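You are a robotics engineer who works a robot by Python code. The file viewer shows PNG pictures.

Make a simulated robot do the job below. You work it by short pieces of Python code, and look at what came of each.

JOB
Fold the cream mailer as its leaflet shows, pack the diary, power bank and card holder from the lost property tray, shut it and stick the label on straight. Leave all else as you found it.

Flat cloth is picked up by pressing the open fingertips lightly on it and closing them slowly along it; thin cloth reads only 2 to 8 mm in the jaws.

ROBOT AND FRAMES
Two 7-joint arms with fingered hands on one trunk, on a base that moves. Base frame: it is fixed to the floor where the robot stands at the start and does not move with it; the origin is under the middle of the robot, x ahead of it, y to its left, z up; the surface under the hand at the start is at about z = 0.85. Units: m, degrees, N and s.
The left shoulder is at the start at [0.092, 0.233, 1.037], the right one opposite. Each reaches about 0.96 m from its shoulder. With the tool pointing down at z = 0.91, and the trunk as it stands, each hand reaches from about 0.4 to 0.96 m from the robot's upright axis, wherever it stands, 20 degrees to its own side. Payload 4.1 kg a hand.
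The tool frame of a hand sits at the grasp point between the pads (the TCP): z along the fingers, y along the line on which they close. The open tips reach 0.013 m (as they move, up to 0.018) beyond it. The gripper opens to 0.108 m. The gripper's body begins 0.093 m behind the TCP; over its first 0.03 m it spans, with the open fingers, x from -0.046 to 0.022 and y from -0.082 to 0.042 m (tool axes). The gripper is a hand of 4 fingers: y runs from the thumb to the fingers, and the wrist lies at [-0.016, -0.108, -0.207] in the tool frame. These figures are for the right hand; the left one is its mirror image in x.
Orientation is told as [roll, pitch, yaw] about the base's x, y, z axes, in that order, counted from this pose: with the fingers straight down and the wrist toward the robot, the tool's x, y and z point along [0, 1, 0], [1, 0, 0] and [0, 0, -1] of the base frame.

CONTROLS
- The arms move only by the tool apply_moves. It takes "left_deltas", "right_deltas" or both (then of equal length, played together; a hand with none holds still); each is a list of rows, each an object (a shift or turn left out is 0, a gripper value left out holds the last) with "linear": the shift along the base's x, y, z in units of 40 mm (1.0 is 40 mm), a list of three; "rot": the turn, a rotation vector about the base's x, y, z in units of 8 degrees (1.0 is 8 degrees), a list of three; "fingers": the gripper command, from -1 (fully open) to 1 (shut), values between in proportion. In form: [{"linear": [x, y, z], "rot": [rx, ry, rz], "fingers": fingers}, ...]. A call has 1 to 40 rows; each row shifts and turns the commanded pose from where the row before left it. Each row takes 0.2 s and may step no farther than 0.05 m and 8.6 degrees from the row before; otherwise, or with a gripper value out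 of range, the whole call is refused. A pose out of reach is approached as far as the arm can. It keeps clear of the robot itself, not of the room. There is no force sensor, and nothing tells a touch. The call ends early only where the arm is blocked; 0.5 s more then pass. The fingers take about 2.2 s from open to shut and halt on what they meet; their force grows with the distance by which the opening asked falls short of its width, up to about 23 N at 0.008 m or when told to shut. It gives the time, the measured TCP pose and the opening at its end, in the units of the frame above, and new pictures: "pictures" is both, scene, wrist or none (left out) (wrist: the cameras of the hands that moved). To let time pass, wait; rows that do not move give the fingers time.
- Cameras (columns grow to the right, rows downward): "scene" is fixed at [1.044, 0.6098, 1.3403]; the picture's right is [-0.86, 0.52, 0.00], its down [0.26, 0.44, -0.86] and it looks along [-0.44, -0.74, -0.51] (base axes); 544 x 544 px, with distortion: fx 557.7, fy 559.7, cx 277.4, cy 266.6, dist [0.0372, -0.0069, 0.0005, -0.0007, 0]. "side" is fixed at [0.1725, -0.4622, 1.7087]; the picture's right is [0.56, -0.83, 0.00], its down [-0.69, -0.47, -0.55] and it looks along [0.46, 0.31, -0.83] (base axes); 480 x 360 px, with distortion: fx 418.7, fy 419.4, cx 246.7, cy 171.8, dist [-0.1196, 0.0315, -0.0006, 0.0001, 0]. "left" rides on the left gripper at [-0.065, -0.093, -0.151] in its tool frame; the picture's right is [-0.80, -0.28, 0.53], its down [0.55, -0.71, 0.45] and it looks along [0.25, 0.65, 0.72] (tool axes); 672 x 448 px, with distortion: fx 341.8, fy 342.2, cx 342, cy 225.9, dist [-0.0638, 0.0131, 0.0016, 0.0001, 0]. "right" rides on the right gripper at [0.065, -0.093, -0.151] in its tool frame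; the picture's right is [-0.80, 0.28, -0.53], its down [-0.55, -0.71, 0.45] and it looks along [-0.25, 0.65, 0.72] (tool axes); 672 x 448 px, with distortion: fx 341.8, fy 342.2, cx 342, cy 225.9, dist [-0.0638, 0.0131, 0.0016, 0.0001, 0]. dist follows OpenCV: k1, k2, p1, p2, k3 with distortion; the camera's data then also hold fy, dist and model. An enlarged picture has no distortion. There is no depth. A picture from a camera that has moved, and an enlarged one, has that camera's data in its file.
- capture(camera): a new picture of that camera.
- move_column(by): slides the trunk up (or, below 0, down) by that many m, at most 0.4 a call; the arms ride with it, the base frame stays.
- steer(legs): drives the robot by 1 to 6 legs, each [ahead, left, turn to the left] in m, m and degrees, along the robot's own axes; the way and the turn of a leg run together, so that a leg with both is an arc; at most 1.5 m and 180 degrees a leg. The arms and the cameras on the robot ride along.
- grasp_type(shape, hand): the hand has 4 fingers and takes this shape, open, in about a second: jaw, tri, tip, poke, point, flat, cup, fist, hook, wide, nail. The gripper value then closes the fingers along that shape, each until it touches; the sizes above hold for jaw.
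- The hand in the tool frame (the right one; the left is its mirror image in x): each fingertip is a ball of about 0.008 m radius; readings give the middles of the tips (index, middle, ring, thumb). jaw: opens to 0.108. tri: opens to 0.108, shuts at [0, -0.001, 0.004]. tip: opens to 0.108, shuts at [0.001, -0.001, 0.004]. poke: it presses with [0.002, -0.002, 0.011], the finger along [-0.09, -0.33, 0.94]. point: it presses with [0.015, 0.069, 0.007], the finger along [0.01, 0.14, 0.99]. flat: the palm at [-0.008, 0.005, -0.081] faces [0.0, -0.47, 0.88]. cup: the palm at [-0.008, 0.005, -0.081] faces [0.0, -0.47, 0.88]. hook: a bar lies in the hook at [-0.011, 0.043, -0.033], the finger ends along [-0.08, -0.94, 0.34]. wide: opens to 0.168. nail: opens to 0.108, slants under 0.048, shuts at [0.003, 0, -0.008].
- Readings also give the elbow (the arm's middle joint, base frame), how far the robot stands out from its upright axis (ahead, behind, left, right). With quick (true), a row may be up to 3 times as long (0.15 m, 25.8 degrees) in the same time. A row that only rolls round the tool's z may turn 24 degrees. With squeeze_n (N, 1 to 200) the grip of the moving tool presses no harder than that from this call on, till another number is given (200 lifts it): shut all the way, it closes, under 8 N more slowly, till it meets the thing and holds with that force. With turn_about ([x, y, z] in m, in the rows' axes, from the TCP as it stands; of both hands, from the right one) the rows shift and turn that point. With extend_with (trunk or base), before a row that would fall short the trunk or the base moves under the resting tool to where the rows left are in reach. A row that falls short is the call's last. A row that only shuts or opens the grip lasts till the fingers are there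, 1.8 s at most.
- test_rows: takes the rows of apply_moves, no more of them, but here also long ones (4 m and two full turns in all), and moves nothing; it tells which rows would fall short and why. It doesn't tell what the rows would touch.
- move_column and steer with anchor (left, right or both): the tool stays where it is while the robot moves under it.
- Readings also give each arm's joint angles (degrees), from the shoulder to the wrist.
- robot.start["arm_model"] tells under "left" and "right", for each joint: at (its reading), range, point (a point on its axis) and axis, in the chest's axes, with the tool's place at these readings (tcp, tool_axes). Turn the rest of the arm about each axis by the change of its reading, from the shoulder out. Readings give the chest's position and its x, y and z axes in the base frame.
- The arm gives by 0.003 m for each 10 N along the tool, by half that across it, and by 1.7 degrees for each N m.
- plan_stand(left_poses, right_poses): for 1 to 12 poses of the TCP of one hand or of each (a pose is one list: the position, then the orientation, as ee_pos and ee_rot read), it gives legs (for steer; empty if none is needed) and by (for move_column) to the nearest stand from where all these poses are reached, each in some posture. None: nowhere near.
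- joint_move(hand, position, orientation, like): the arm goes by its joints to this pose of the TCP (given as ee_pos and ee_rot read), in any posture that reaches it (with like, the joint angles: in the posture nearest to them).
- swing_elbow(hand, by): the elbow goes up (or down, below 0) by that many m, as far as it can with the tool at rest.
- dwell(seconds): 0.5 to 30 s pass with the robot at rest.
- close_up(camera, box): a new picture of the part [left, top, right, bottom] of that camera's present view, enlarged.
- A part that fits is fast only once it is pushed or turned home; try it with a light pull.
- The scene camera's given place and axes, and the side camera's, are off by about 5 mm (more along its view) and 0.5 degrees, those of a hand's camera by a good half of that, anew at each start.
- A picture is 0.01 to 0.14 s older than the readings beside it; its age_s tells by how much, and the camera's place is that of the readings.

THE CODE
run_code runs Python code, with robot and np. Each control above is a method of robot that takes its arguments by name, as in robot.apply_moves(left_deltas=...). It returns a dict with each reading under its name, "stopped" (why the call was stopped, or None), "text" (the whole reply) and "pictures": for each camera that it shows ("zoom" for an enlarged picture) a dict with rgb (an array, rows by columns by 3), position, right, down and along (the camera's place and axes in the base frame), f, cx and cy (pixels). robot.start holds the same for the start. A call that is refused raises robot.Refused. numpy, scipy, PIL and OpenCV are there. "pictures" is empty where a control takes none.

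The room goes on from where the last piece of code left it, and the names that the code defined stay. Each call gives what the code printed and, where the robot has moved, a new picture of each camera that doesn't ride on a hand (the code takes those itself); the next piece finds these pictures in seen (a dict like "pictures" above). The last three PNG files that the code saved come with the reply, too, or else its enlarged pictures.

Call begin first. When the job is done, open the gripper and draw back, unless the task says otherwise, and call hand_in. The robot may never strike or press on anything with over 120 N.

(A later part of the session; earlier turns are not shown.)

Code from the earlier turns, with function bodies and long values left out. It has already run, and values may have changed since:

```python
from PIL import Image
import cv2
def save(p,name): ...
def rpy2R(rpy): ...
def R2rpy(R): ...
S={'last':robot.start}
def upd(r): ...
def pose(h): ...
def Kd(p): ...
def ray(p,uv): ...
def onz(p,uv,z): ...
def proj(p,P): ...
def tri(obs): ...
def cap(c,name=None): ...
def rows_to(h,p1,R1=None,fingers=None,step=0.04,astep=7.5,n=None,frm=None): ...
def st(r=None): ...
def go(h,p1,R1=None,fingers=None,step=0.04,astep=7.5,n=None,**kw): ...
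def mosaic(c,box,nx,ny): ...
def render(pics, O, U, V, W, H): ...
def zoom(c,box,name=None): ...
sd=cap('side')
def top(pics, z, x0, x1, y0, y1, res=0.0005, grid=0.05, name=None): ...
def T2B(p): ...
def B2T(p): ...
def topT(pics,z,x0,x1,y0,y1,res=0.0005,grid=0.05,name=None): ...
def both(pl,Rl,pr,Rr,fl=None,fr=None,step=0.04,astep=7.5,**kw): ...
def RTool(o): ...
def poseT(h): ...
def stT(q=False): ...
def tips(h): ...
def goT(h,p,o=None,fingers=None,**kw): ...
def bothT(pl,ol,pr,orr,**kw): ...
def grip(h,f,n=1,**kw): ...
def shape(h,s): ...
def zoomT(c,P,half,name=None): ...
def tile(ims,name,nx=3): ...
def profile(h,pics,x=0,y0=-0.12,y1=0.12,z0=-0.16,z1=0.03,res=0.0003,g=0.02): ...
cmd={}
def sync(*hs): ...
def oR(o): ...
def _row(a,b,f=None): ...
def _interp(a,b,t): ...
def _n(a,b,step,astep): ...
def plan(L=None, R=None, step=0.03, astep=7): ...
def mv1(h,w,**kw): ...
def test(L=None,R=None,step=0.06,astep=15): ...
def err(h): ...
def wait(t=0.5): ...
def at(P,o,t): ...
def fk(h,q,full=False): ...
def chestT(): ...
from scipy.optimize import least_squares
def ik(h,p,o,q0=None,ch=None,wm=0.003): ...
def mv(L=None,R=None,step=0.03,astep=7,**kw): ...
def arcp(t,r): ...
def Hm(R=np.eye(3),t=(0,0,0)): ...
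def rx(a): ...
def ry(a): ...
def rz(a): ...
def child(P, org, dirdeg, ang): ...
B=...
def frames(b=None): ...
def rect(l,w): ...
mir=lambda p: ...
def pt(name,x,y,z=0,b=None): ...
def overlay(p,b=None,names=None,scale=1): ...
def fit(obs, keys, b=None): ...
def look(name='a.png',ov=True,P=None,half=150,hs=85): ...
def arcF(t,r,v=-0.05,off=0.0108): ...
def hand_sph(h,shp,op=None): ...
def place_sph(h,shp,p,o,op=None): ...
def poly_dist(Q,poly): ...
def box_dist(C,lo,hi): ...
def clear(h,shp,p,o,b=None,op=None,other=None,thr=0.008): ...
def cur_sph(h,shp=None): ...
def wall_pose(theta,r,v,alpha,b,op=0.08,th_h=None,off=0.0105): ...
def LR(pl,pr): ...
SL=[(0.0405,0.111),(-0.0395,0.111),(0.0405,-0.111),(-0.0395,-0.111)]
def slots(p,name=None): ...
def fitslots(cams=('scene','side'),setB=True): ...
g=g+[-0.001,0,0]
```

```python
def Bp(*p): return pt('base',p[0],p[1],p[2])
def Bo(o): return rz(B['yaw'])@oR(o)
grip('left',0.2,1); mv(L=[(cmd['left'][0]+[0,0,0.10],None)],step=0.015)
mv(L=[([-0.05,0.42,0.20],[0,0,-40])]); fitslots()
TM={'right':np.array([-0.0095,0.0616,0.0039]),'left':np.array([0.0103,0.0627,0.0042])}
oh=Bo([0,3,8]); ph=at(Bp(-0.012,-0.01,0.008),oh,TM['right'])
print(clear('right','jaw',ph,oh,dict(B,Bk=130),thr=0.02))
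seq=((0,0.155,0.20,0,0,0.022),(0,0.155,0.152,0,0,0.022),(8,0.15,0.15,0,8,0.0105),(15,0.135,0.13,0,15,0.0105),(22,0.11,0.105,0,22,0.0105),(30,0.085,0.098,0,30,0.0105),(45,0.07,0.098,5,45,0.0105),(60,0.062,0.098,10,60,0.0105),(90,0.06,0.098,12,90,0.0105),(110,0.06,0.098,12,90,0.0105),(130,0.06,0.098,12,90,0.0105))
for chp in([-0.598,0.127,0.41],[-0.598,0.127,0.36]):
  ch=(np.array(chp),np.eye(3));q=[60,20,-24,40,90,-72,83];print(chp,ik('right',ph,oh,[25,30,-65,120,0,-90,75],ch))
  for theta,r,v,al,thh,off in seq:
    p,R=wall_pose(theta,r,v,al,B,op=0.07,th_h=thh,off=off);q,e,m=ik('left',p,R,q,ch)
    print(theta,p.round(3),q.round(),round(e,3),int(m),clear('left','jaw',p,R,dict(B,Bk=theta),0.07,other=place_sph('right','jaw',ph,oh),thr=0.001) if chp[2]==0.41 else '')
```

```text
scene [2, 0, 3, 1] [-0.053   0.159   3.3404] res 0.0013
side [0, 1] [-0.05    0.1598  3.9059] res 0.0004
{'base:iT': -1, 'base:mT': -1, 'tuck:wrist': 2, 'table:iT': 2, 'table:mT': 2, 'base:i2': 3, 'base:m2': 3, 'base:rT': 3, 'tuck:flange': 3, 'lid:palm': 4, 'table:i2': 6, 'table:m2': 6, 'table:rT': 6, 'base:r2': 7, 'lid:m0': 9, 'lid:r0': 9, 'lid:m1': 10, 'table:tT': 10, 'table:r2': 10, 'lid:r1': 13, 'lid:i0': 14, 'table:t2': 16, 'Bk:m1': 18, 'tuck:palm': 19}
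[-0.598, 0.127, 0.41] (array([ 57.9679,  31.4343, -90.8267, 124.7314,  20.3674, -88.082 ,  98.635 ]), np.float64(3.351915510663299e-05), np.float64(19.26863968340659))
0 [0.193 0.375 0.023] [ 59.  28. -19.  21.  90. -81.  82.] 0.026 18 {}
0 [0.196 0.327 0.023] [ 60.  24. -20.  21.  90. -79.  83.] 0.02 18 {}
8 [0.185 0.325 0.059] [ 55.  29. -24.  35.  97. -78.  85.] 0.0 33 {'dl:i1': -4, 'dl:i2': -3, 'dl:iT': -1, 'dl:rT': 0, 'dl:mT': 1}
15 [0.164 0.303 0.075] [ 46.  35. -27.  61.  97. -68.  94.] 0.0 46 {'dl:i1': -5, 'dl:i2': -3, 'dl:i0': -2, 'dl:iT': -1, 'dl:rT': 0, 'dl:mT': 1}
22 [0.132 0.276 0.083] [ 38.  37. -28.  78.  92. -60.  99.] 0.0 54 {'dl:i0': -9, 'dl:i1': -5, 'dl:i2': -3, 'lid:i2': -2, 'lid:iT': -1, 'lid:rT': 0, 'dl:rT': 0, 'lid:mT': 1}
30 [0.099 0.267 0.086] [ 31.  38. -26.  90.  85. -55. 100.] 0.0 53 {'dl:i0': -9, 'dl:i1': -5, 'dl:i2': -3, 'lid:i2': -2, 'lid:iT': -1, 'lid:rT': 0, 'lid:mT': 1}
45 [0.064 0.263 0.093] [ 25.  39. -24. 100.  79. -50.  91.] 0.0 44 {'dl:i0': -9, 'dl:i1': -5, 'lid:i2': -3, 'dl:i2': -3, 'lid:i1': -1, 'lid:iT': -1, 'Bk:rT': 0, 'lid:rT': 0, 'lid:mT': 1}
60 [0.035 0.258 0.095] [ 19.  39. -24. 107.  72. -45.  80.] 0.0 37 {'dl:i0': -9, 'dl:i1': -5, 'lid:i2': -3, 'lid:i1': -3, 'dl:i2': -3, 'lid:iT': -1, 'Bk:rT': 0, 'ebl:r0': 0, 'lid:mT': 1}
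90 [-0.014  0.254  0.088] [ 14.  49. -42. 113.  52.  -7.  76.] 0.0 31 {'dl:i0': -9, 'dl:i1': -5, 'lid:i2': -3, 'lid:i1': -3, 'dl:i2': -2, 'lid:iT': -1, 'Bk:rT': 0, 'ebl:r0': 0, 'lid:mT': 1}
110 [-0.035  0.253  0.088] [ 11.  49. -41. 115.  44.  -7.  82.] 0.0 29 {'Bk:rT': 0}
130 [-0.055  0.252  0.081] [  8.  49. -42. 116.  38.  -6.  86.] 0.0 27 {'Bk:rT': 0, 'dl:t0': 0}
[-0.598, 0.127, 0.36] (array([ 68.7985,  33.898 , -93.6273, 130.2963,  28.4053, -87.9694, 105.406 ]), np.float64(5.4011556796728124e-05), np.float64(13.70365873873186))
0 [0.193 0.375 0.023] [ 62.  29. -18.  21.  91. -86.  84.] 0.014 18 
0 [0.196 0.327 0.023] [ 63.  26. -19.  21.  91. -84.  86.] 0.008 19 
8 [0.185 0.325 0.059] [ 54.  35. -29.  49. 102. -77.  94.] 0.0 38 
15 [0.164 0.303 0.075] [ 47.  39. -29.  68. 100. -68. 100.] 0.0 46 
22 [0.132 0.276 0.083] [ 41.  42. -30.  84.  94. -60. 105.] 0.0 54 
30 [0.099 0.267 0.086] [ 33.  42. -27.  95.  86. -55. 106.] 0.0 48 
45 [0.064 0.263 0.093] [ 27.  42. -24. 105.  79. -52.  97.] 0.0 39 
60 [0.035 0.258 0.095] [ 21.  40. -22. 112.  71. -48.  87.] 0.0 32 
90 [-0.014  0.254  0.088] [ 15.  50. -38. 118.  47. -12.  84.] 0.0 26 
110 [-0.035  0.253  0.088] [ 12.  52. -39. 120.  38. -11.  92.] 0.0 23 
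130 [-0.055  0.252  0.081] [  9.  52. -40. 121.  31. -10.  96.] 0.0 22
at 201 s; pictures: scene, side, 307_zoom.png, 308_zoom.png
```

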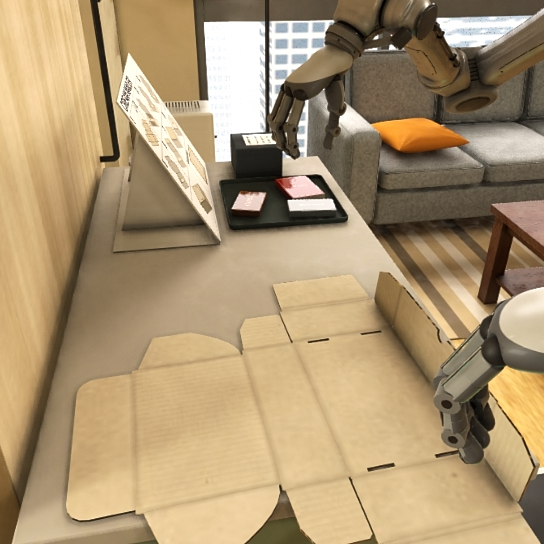

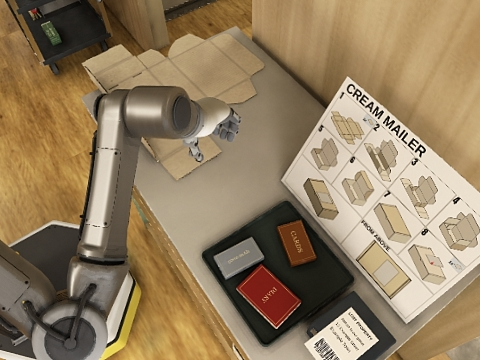

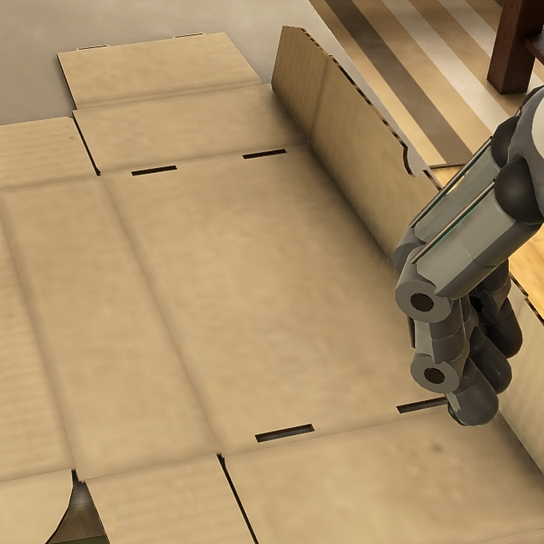

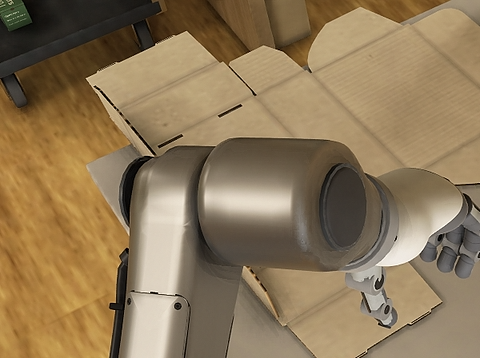

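```python
oh=Bo([0,3,12]); ph=at(Bp(-0.028,-0.01,0.008),oh,TM['right'])
print(clear('right','jaw',ph,oh,dict(B,Bk=130),thr=0.02))
seq=((0,0.135,0.23,-15,20,0.036),(0,0.135,0.155,-15,20,0.036),(10,0.135,0.15,-15,20,0.017),(16,0.125,0.13,-12,20,0.013),(22,0.11,0.105,-6,22,0.011),(30,0.085,0.098,0,30,0.011),(45,0.07,0.098,5,45,0.011),(60,0.062,0.098,10,60,0.011),(75,0.061,0.098,11,75,0.011),(90,0.06,0.098,12,90,0.011),(100,0.06,0.098,12,90,0.0105),(110,0.06,0.098,12,90,0.0105),(120,0.06,0.098,12,90,0.0105),(128,0.06,0.098,10,90,0.0105))
ch=(np.array([-0.598,0.127,0.42]),np.eye(3));q=[60,20,-24,40,90,-72,83];WP=[];QS=[]
for theta,r,v,al,thh,off in seq:
    p,R=wall_pose(theta,r,v,al,B,op=0.07,th_h=thh,off=off);q,e,m=ik('left',p,R,q,ch);WP.append((p,R));QS.append(q)
    if theta<25: print(theta,p.round(3),q.round(),round(e,3),int(m),clear('left','jaw',p,R,dict(B,Bk=theta),0.07,thr=0.004))
upd(robot.move_column(by=-0.05)); wait(); sync(); print(chestT()[0])
grip('right',-1,2); grip('left',-0.3,1)
mv(R=[(ph+[0,0,0.12],oh)]); mv(R=[(ph+[0,0,0.012],oh)],step=0.02); mv(R=[(ph+[0,0,-0.002],oh)],step=0.004); wait(); print(err('right'),tips('right'))
test(L=[(WP[0][0]+[-0.05,0.06,0.12],WP[0][1])]+WP)
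stT(1)
```

```text
{'base:iT': -1, 'base:mT': -1, 'table:iT': 2, 'table:mT': 2, 'base:i2': 3, 'base:m2': 3, 'base:rT': 3, 'table:i2': 6, 'table:m2': 6, 'table:rT': 6, 'base:r2': 7, 'table:tT': 10, 'table:r2': 10, 'lid:palm': 15, 'F:i0': 16, 'tuck:wrist': 16, 'tuck:flange': 16, 'table:t2': 16}
0 [0.154 0.41  0.015] [ 33.  32.  -9.  58.  91. -64.  84.] 0.0 51 {}
0 [0.159 0.335 0.015] [ 32.  29. -15.  66.  86. -57.  93.] 0.0 51 {}
10 [0.16  0.33  0.058] [ 32.  32. -17.  74.  85. -57. 101.] 0.0 55 {'dl:i2': -2, 'dl:i1': 0, 'dl:iT': 0, 'dl:mT': 4}
16 [0.149 0.308 0.073] [ 32.  34. -20.  78.  86. -57. 105.] 0.0 56 {'dl:i1': -4, 'dl:i2': -3, 'dl:iT': -1, 'dl:rT': 2, 'dl:mT': 2}
22 [0.132 0.279 0.083] [ 34.  35. -25.  82.  87. -57. 104.] 0.0 58 {'dl:i0': -9, 'dl:i1': -5, 'dl:i2': -3, 'lid:i2': -1, 'lid:iT': 0, 'lid:rT': 0, 'dl:iT': 0, 'lid:mT': 1, 'dl:rT': 1, 'dl:mT': 2, 'dl:r2': 2, 'lid:r2': 3, 'lid:m2': 4, 'dl:m2': 4}
[-0.5999  0.1274  0.4215]
[0.1 0.9 2.4] [[-0.0839  0.1663  0.0113]
 [-0.08    0.148   0.011 ]
 [-0.0736  0.1317  0.014 ]
 [-0.1972  0.1179  0.018 ]]
31 rows: every row is in reach
left fingertips at the last pose, as now bent (base frame): [[0.74, 0.293, 0.94], [0.741, 0.296, 0.922], [0.744, 0.302, 0.904], [0.659, 0.321, 0.927]]
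left [-0.0504  0.4221  0.1488] [  0.   -0.2 -40. ] w 0.0674 jaw ('q', [73.7, 88.3, -96.9, 129.8, 56.4, -28.0, 36.3], 'el', array([-0.36,  0.71,  0.5 ]))
right [-0.1403  0.1412  0.0175] [ 0.1  2.3 15.6] w 0.1042 jaw ('q', [29.7, 21.1, -66.7, 123.6, 4.5, -96.1, 64.1], 'el', array([-0.32, -0.21,  0.11]))
at 212 s; pictures: scene, side
```

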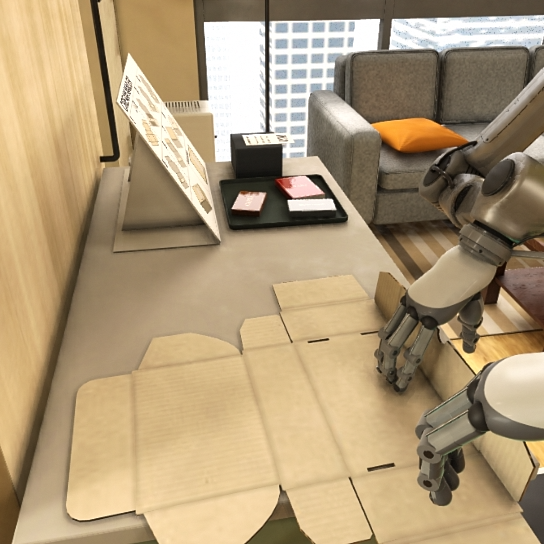

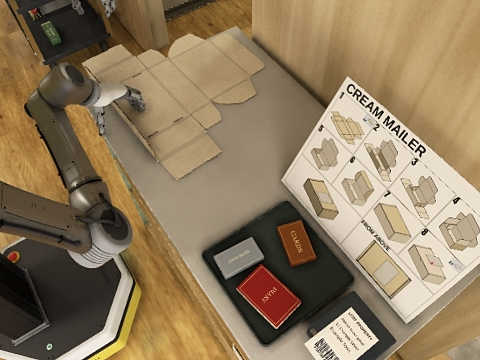

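```python
print(B2T(onz(sd,(160,50),0.0)),B2T(onz(sd,(108,48),0.05)))
mv(R=[(ph+[0,0,-0.003],oh)],step=0.004)
mv(L=[(WP[0][0]+[-0.05,0.06,0.12],WP[0][1]),WP[0]])
mv(L=[WP[1]],step=0.01); wait(); print(tips('left')); a=cap('left')
mv(L=WP[2:6],step=0.008,astep=3); wait(); print(err('left'),err('right'))
B['Bk']=32
tile([a,overlay(cap('left'))],'b.png',2); look(half=220,hs=100)
```

```text
[ 0.4522  1.3134 -0.85  ] [ 0.1814  1.4636 -0.8   ]
[[ 0.184   0.3338 -0.0209]
 [ 0.1675  0.3283 -0.0268]
 [ 0.1499  0.3267 -0.0338]
 [ 0.1439  0.3293  0.0548]]
[-0.7  0.6  0.2] [0.8 1.  3.9]
at 226 s; pictures: scene, side, b.png, a.png
```

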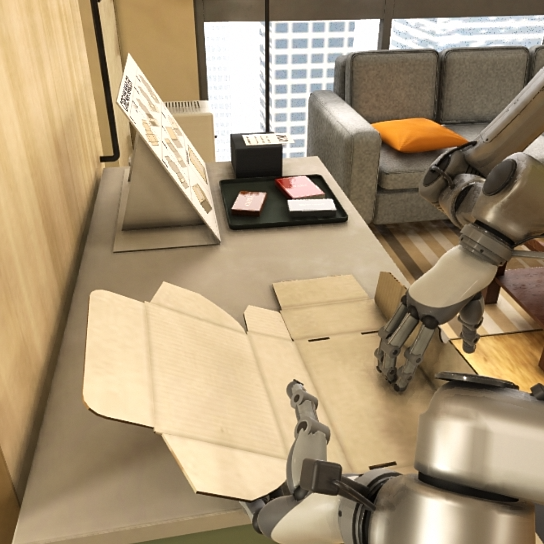

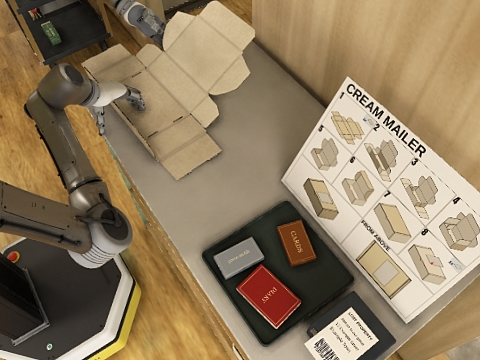

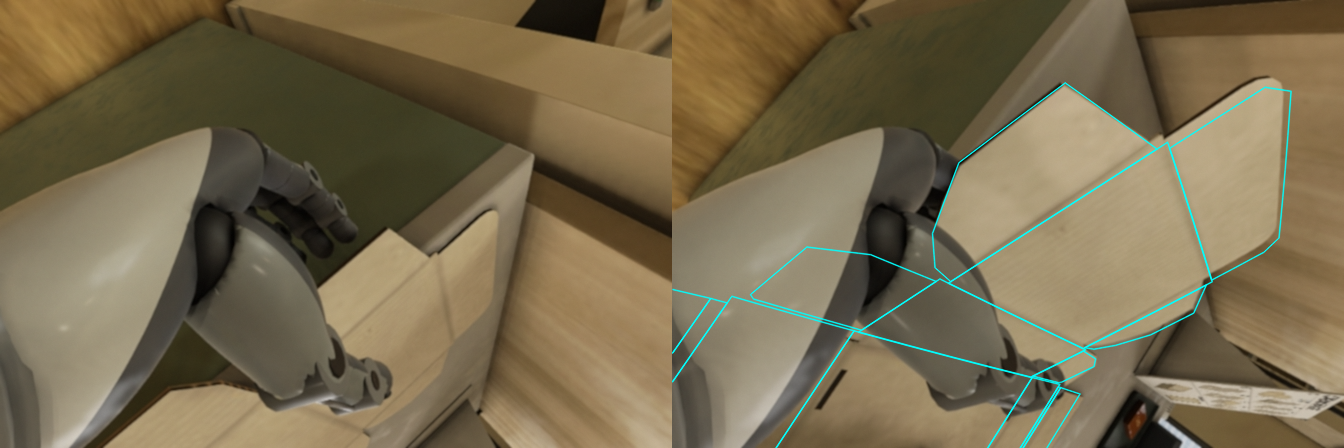

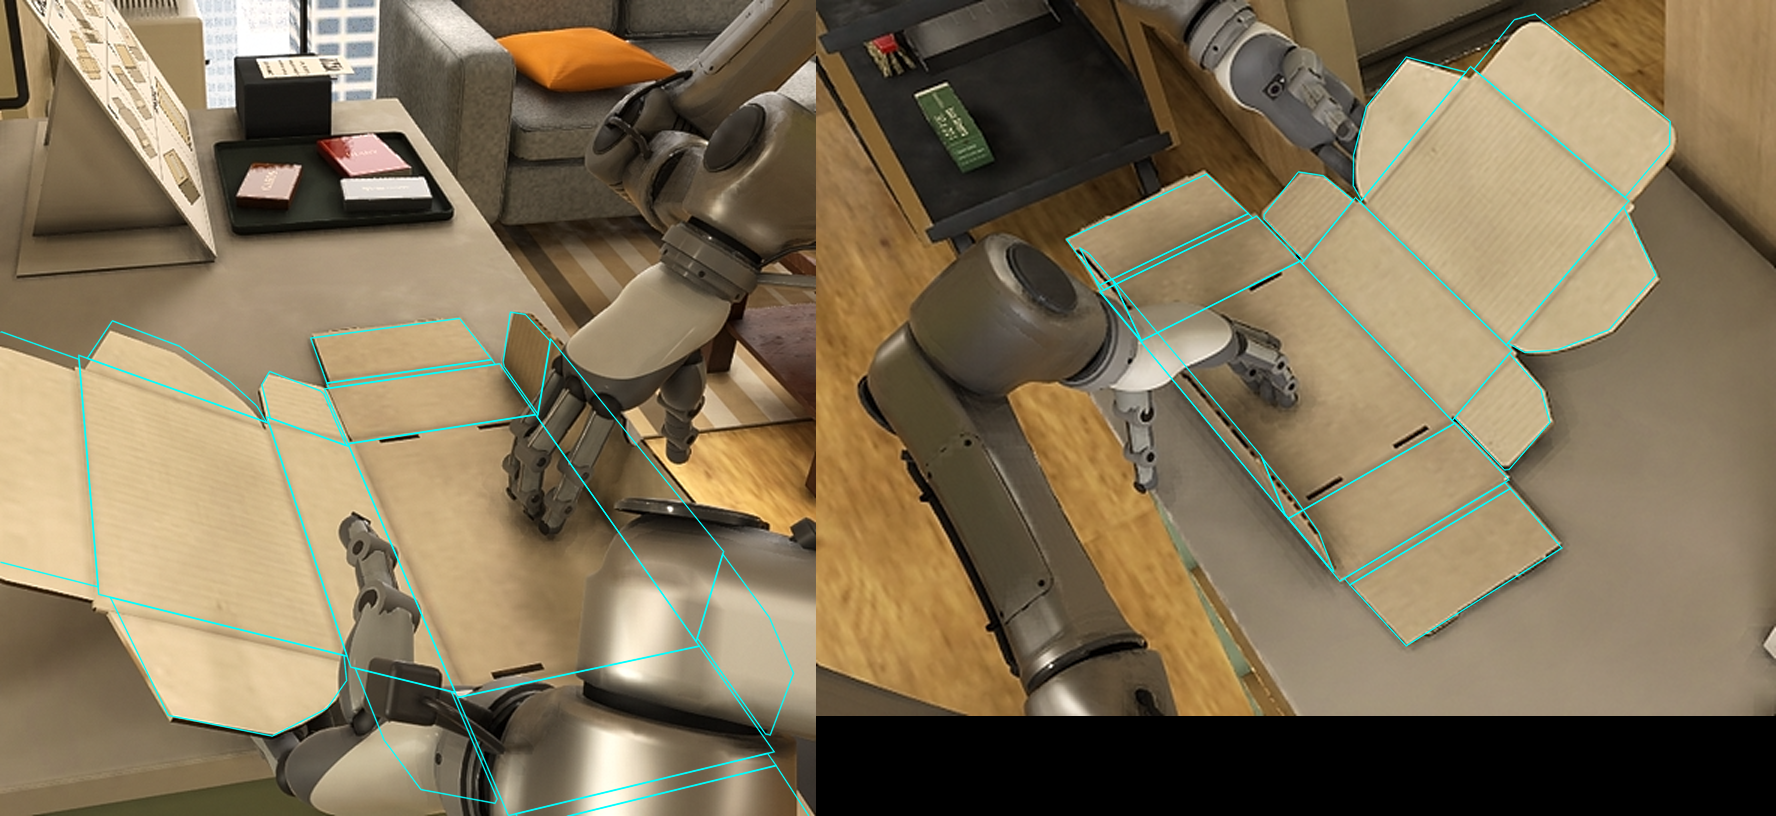

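```python
mv(L=WP[6:10],step=0.008,astep=3); wait(); print(err('left'),err('right'))
B['Bk']=90
look(half=240,hs=100,P=[B['u'],B['v'],0.1])
```

```text
[-0.8  1.2  0.8] [-0.4  0.9  4.6]
at 232 s; pictures: scene, side, a.png
```

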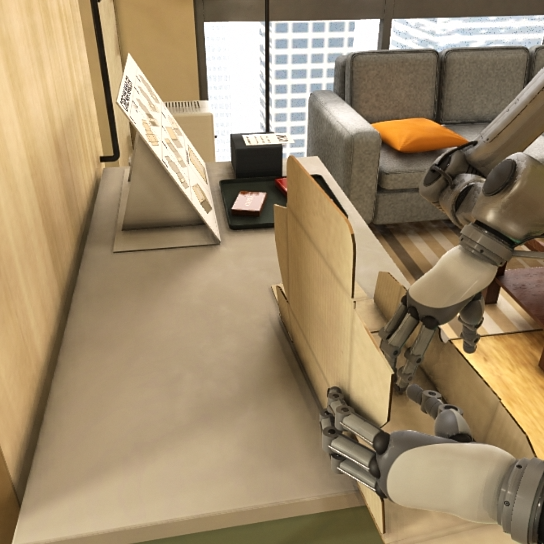

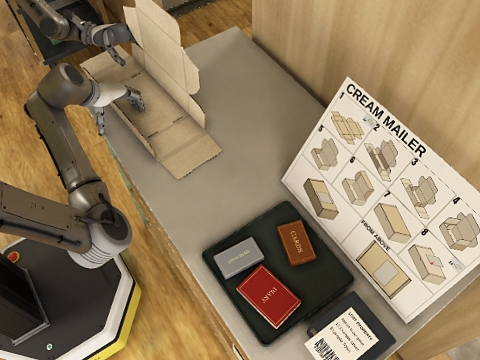

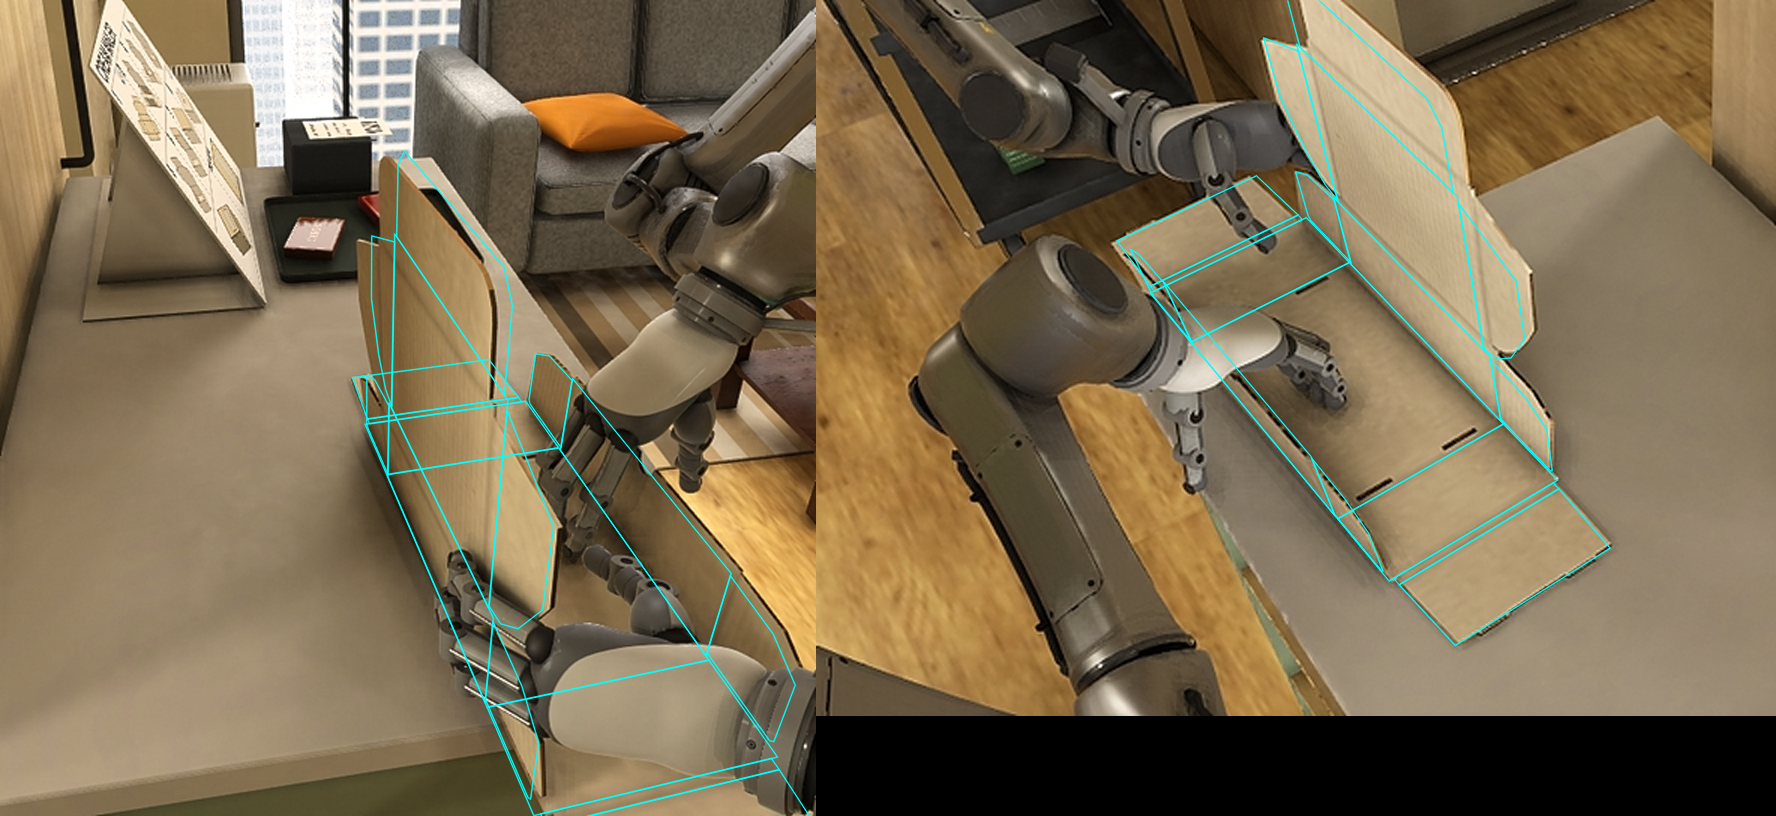

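```python
mv(L=WP[10:],step=0.005,astep=3); wait(1); print(err('left'),err('right'),tips('left'))
B['Bk']=127
look('b.png',half=240,hs=100,P=[B['u'],B['v'],0.1])
back=[wall_pose(t,0.06,0.098,12,B,op=0.07,th_h=90,off=o_) for t,o_ in((120,0.0105),(105,0.0105),(90,0.012),(90,0.03))]
mv(L=back,step=0.005); wait(1); B['Bk']=87
look(half=240,hs=100,P=[B['u'],B['v'],0.1])
```

```text
[-1.4 -0.1  1.7] [-0.4  0.8  4.1] [[-0.0112  0.2493  0.092 ]
 [-0.012   0.2534  0.0736]
 [-0.0124  0.2594  0.0567]
 [-0.0966  0.2484  0.0781]]
at 241 s; pictures: scene, side, b.png, a.png
```

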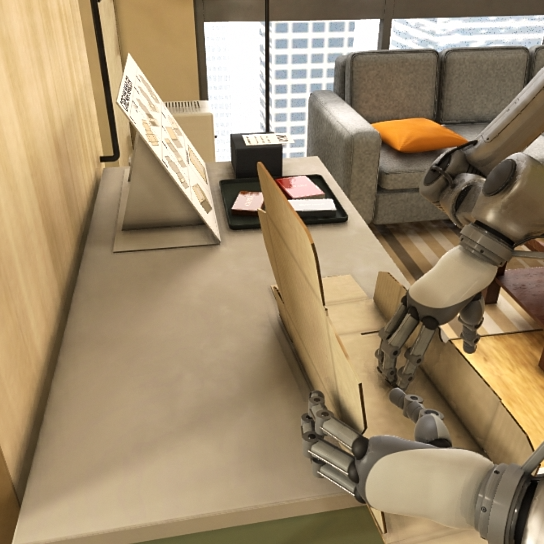

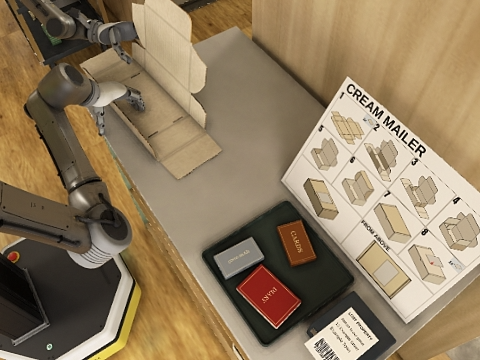

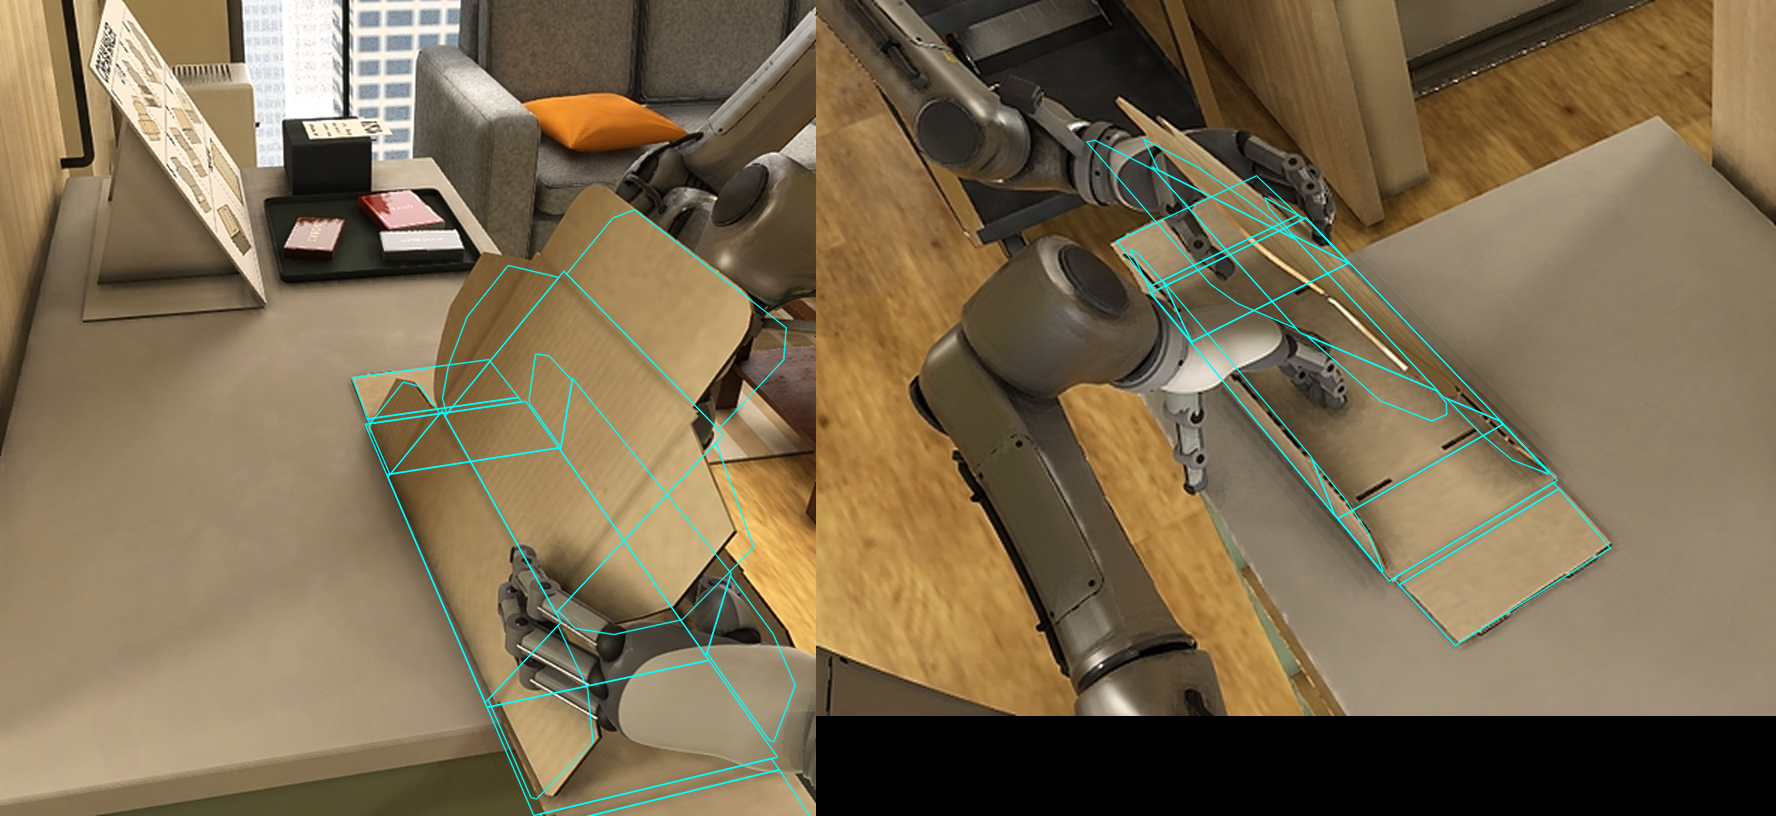

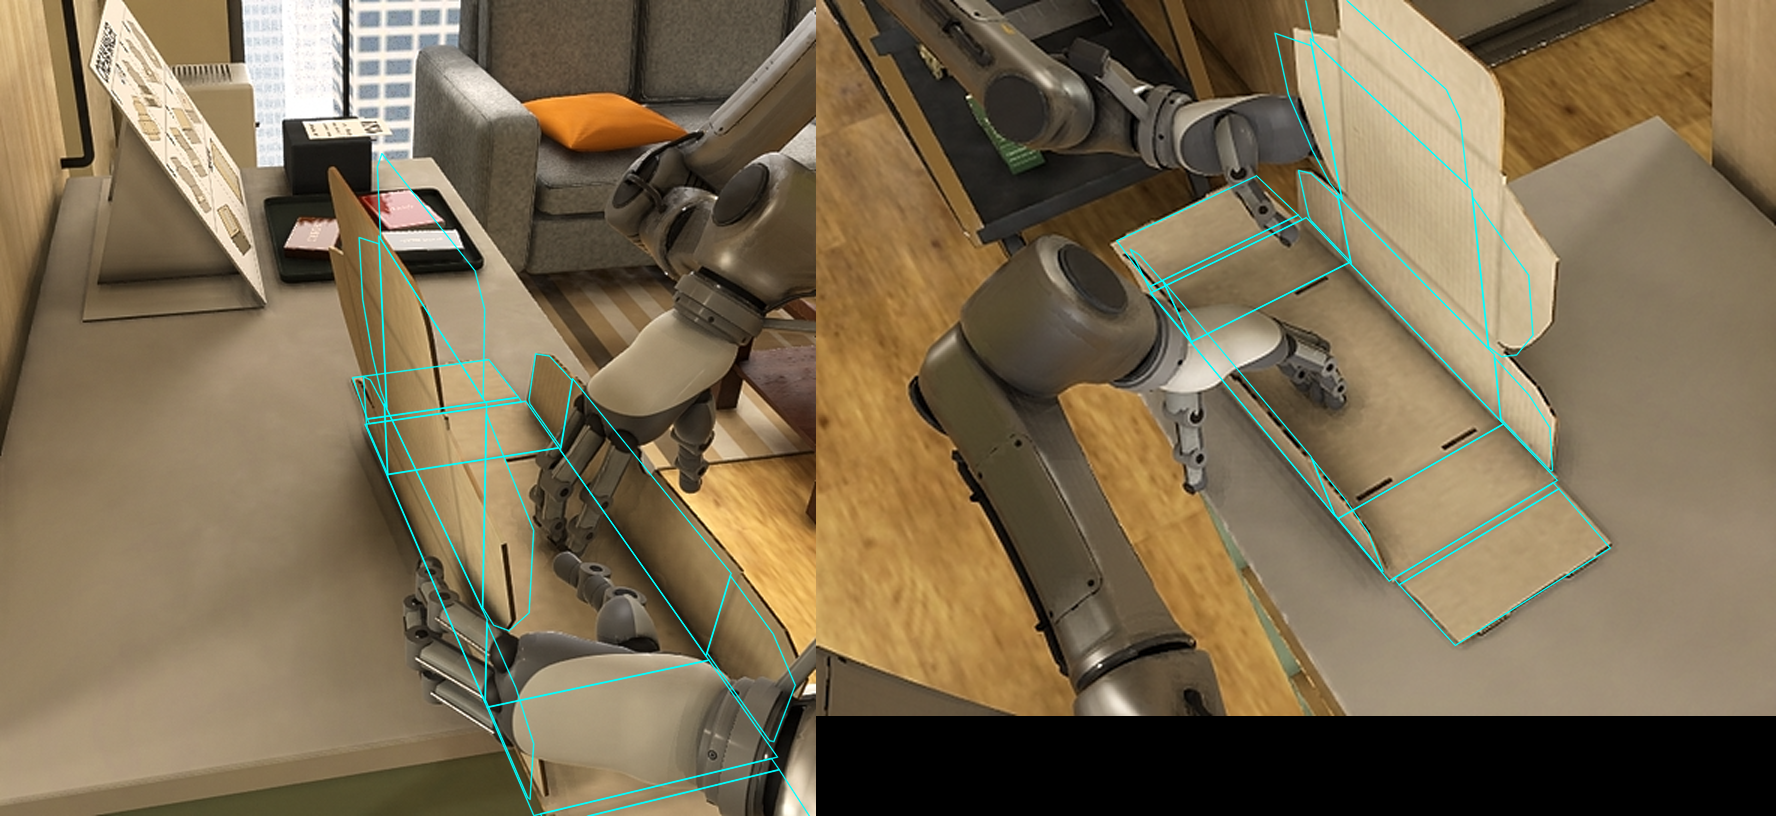

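```python
fw=[wall_pose(t,0.06,0.096,10,B,op=0.07,th_h=90,off=0.0105) for t in (90,105,120,128,133)]
mv(L=fw,step=0.005); wait(1); print(err('left'),err('right'))
mv(L=back,step=0.005); 
p=cmd['left'][0]; mv(L=[(p+[0,0.11,0.03],None)],step=0.015); wait(1)
B['Bk']=88;B['lid']=-4
look(half=240,hs=100,P=[B['u'],B['v'],0.1]); Image.fromarray(overlay(cap('right'),scale=1.5)).save('b.png')
```

```text
[ 0.2  0.6 -0.4] [-0.2  0.9  4.3]
at 252 s; pictures: scene, side, a.png, b.png
```

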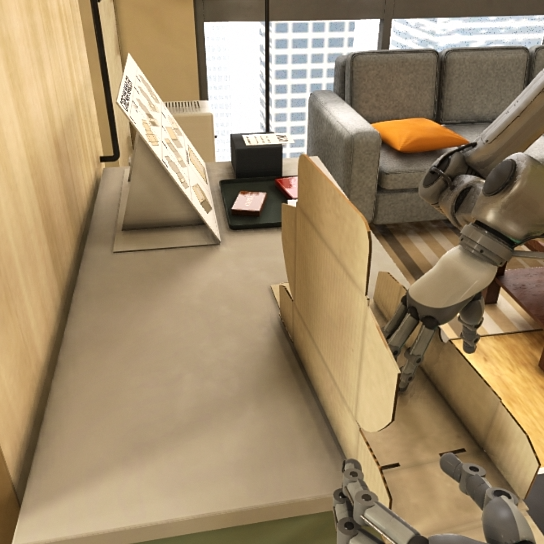

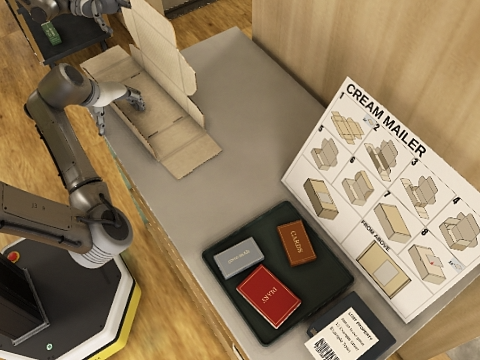

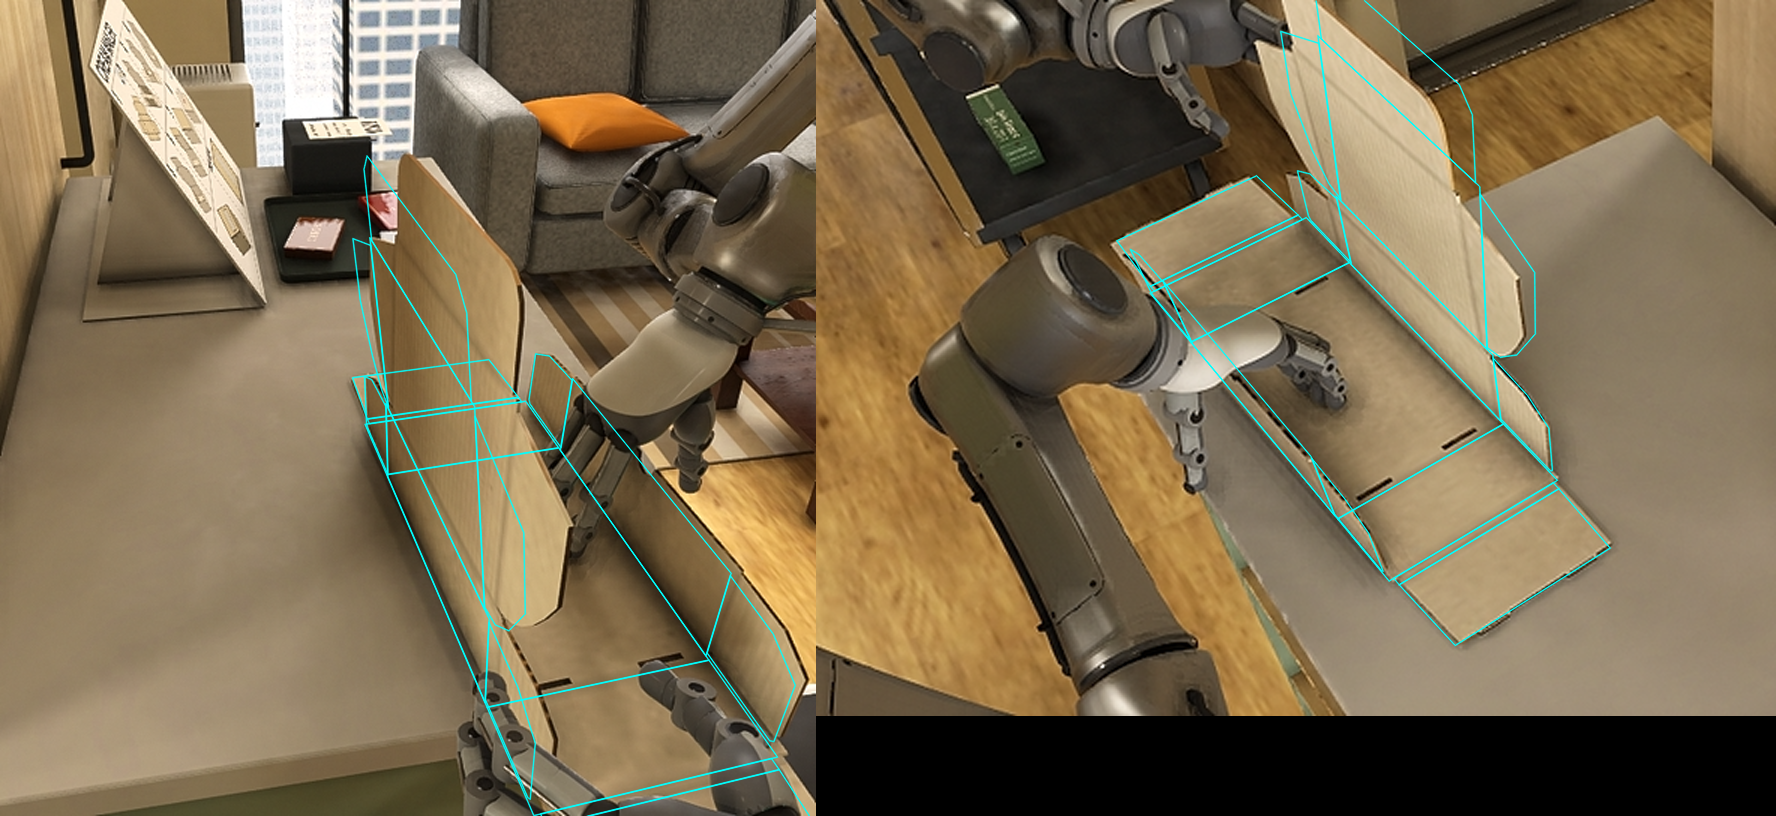

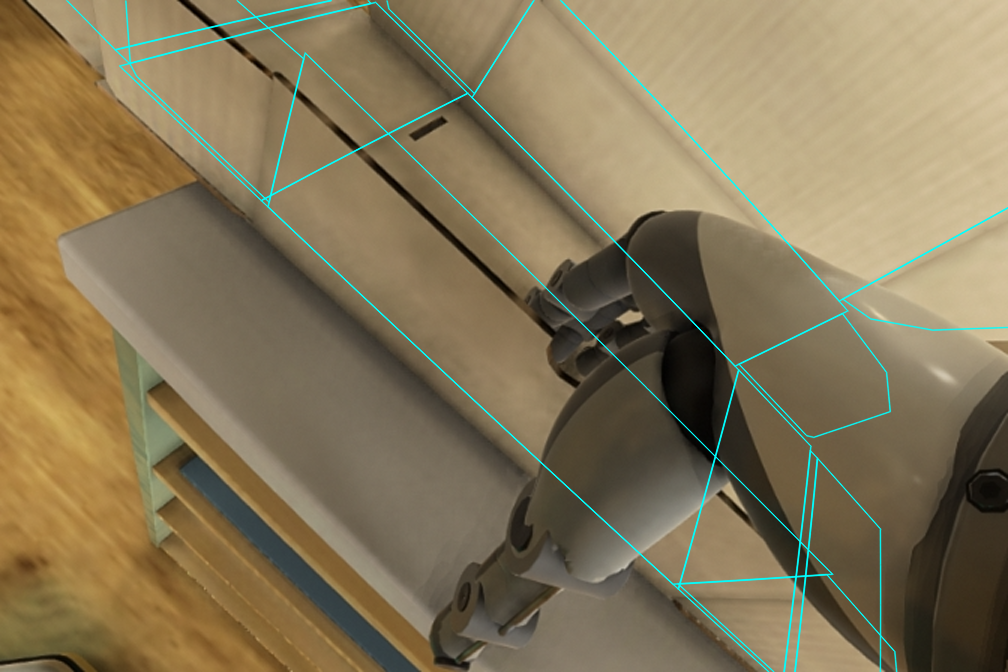

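```python
z1,z2=S['z1'],S['z2']
s1=lambda x,y:(x/1.5,y/1.5); s2=lambda x,y:((x-816)/2,y/2)
r_=fit([(z1,s1(570,527),'dl',0.064,-0.117),(z1,s1(560,608),'dl',0.064,-0.063),(z1,s1(518,402),'lid',0.146,0.107),(z1,s1(555,750),'ebl',0.071,-0.054),(z2,s2(1518,278),'dr',0.064,0.117),(z2,s2(1524,338),'dr',0.064,0.063),(z2,s2(1452,195),'lid',0.146,-0.107),(z2,s2(1491,358),'Bk',0.073,-0.1145),(z1,s1(806,680),'efl',0.071,0.054),(z1,s1(742,571),'F',0.072,-0.1145)],['Bk','lid','dl','dr','ebl','F','efl'])
B.update({k:float(v) for k,v in r_.items()})
def ear_pose(h,ear,phi,r,hh,o,off=0.0095,b=None):
    bb=dict(b or B);bb[ear]=phi;sg={'efl':1,'efr':-1,'ebl':-1,'ebr':1}[ear]
    P=pt(ear,r,sg*hh,-off,bb);t=np.array([-0.015 if h=='left' else 0.015,0.068,0]);R=Bo(o)
    return P-R@t,R,bb
def show(h,shp,seq,q=None,thr=0.008,op=None,other='auto'):
    oth=cur_sph('right' if h=='left' else 'left') if other=='auto' else other
    for i,(p,R,bb) in enumerate(seq):
        q,e,m=ik(h,p,R,q);c=clear(h,shp,p,R,bb,op,oth,thr)
        print(i,p.round(3),'ik',round(e,3),int(m),dict(list(c.items())[:7]))
EB=[ear_pose('left','ebl',phi,r,hh,o) for phi,r,hh,o in((-12,0.058,0.045,[0,-25,-90]),(10,0.058,0.045,[0,-25,-90]),(30,0.057,0.045,[0,-22,-85]),(50,0.056,0.046,[0,-18,-80]),(70,0.055,0.048,[0,-12,-70]),(90,0.053,0.05,[0,-8,-60]),(110,0.052,0.052,[0,-4,-55]),(130,0.052,0.052,[0,0,-50]))]
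show('left','point',EB)
EF=[ear_pose('left','efl',phi,0.05,0.052,[0,0,y],b=dict(B,ebl=90)) for phi,y in((-12,-40),(10,-45),(30,-50),(50,-55),(70,-60),(90,-65),(110,-70),(130,-70))]
show('left','point',EF)
```

```text
{'Bk': 93.1428, 'lid': -2.8711, 'dl': 3.9336, 'dr': -5.4101, 'ebl': 4.1504, 'F': 81.5173, 'efl': -1.4069} res [ 0.3 -2.9 -1.3 -1.2 -1.4 -2.2 -2.  -7.5 -0.5  0.7  0.7 -0.4 -0.7  1.8 -3.2  0.1  0.2  1.8 -0.1  0.2]
0 [0.044 0.397 0.019] ik 0.0 47 {'ebl:i2': -1, 'ebl:iT': 0, 'ebl:i1': 4}
1 [0.021 0.399 0.018] ik 0.0 50 {'ebl:i2': 0, 'ebl:iT': 0, 'ebl:i1': 7}
2 [-0.004  0.396  0.02 ] ik 0.0 61 {'ebl:iT': 0, 'ebl:i2': 1}
3 [-0.025  0.386  0.025] ik 0.0 61 {'ebl:iT': 0, 'ebl:i2': 1}
4 [-0.048  0.37   0.033] ik 0.0 48 {'ebl:iT': 0, 'ebl:i2': 1}
5 [-0.064  0.349  0.04 ] ik 0.0 30 {'ebl:i2': 0, 'ebl:iT': 0}
6 [-0.068  0.329  0.046] ik 0.0 18 {'ebl:i2': 0, 'ebl:iT': 0, 'ebl:i1': 7}
7 [-0.066  0.309  0.051] ik 0.0 17 {'ebl:i2': -1, 'ebl:iT': 0, 'ebl:i1': 5}
0 [-0.21   0.366  0.051] ik 0.0 0 {'efl:i2': -3, 'efl:iT': 0, 'efl:i1': 4}
1 [-0.187  0.375  0.053] ik 0.0 4 {'efl:i2': -3, 'efl:iT': 0, 'efl:i1': 4}
2 [-0.165  0.377  0.056] ik 0.0 6 {'efl:i2': -2, 'efl:iT': 0, 'efl:i1': 5}
3 [-0.144  0.372  0.058] ik 0.0 8 {'efl:i2': -1, 'efl:iT': 0, 'efl:i1': 6}
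4 [-0.126  0.362  0.06 ] ik 0.0 9 {'efl:i2': -1, 'efl:iT': 0, 'efl:i1': 7}
5 [-0.113  0.348  0.061] ik 0.0 12 {'efl:i2': 0, 'efl:iT': 0, 'efl:i1': 7}
6 [-0.106  0.332  0.061] ik 0.0 14 {'efl:i2': 0, 'efl:iT': 0, 'efl:i1': 8}
7 [-0.11   0.315  0.06 ] ik 0.0 13 {'efl:i2': 0, 'efl:iT': 0, 'efl:i1': 8}
at 252 s; pictures: none, as the robot has not moved
```

```python
mv(L=[([-0.05,0.45,0.22],[0,0,-50])])
a=zoomT('scene',Bp(0.076,0.14,0.05),55);b_=zoomT('scene',Bp(-0.076,0.14,0.04),55);c_=zoomT('side',Bp(0.07,-0.14,0.05),35);d_=zoomT('side',Bp(-0.07,-0.14,0.04),35)
tile([overlay(x,scale=1.4) for x in(a,b_,c_,d_)],'a.png',2)
```

```text
at 256 s; pictures: scene, side, a.png
```

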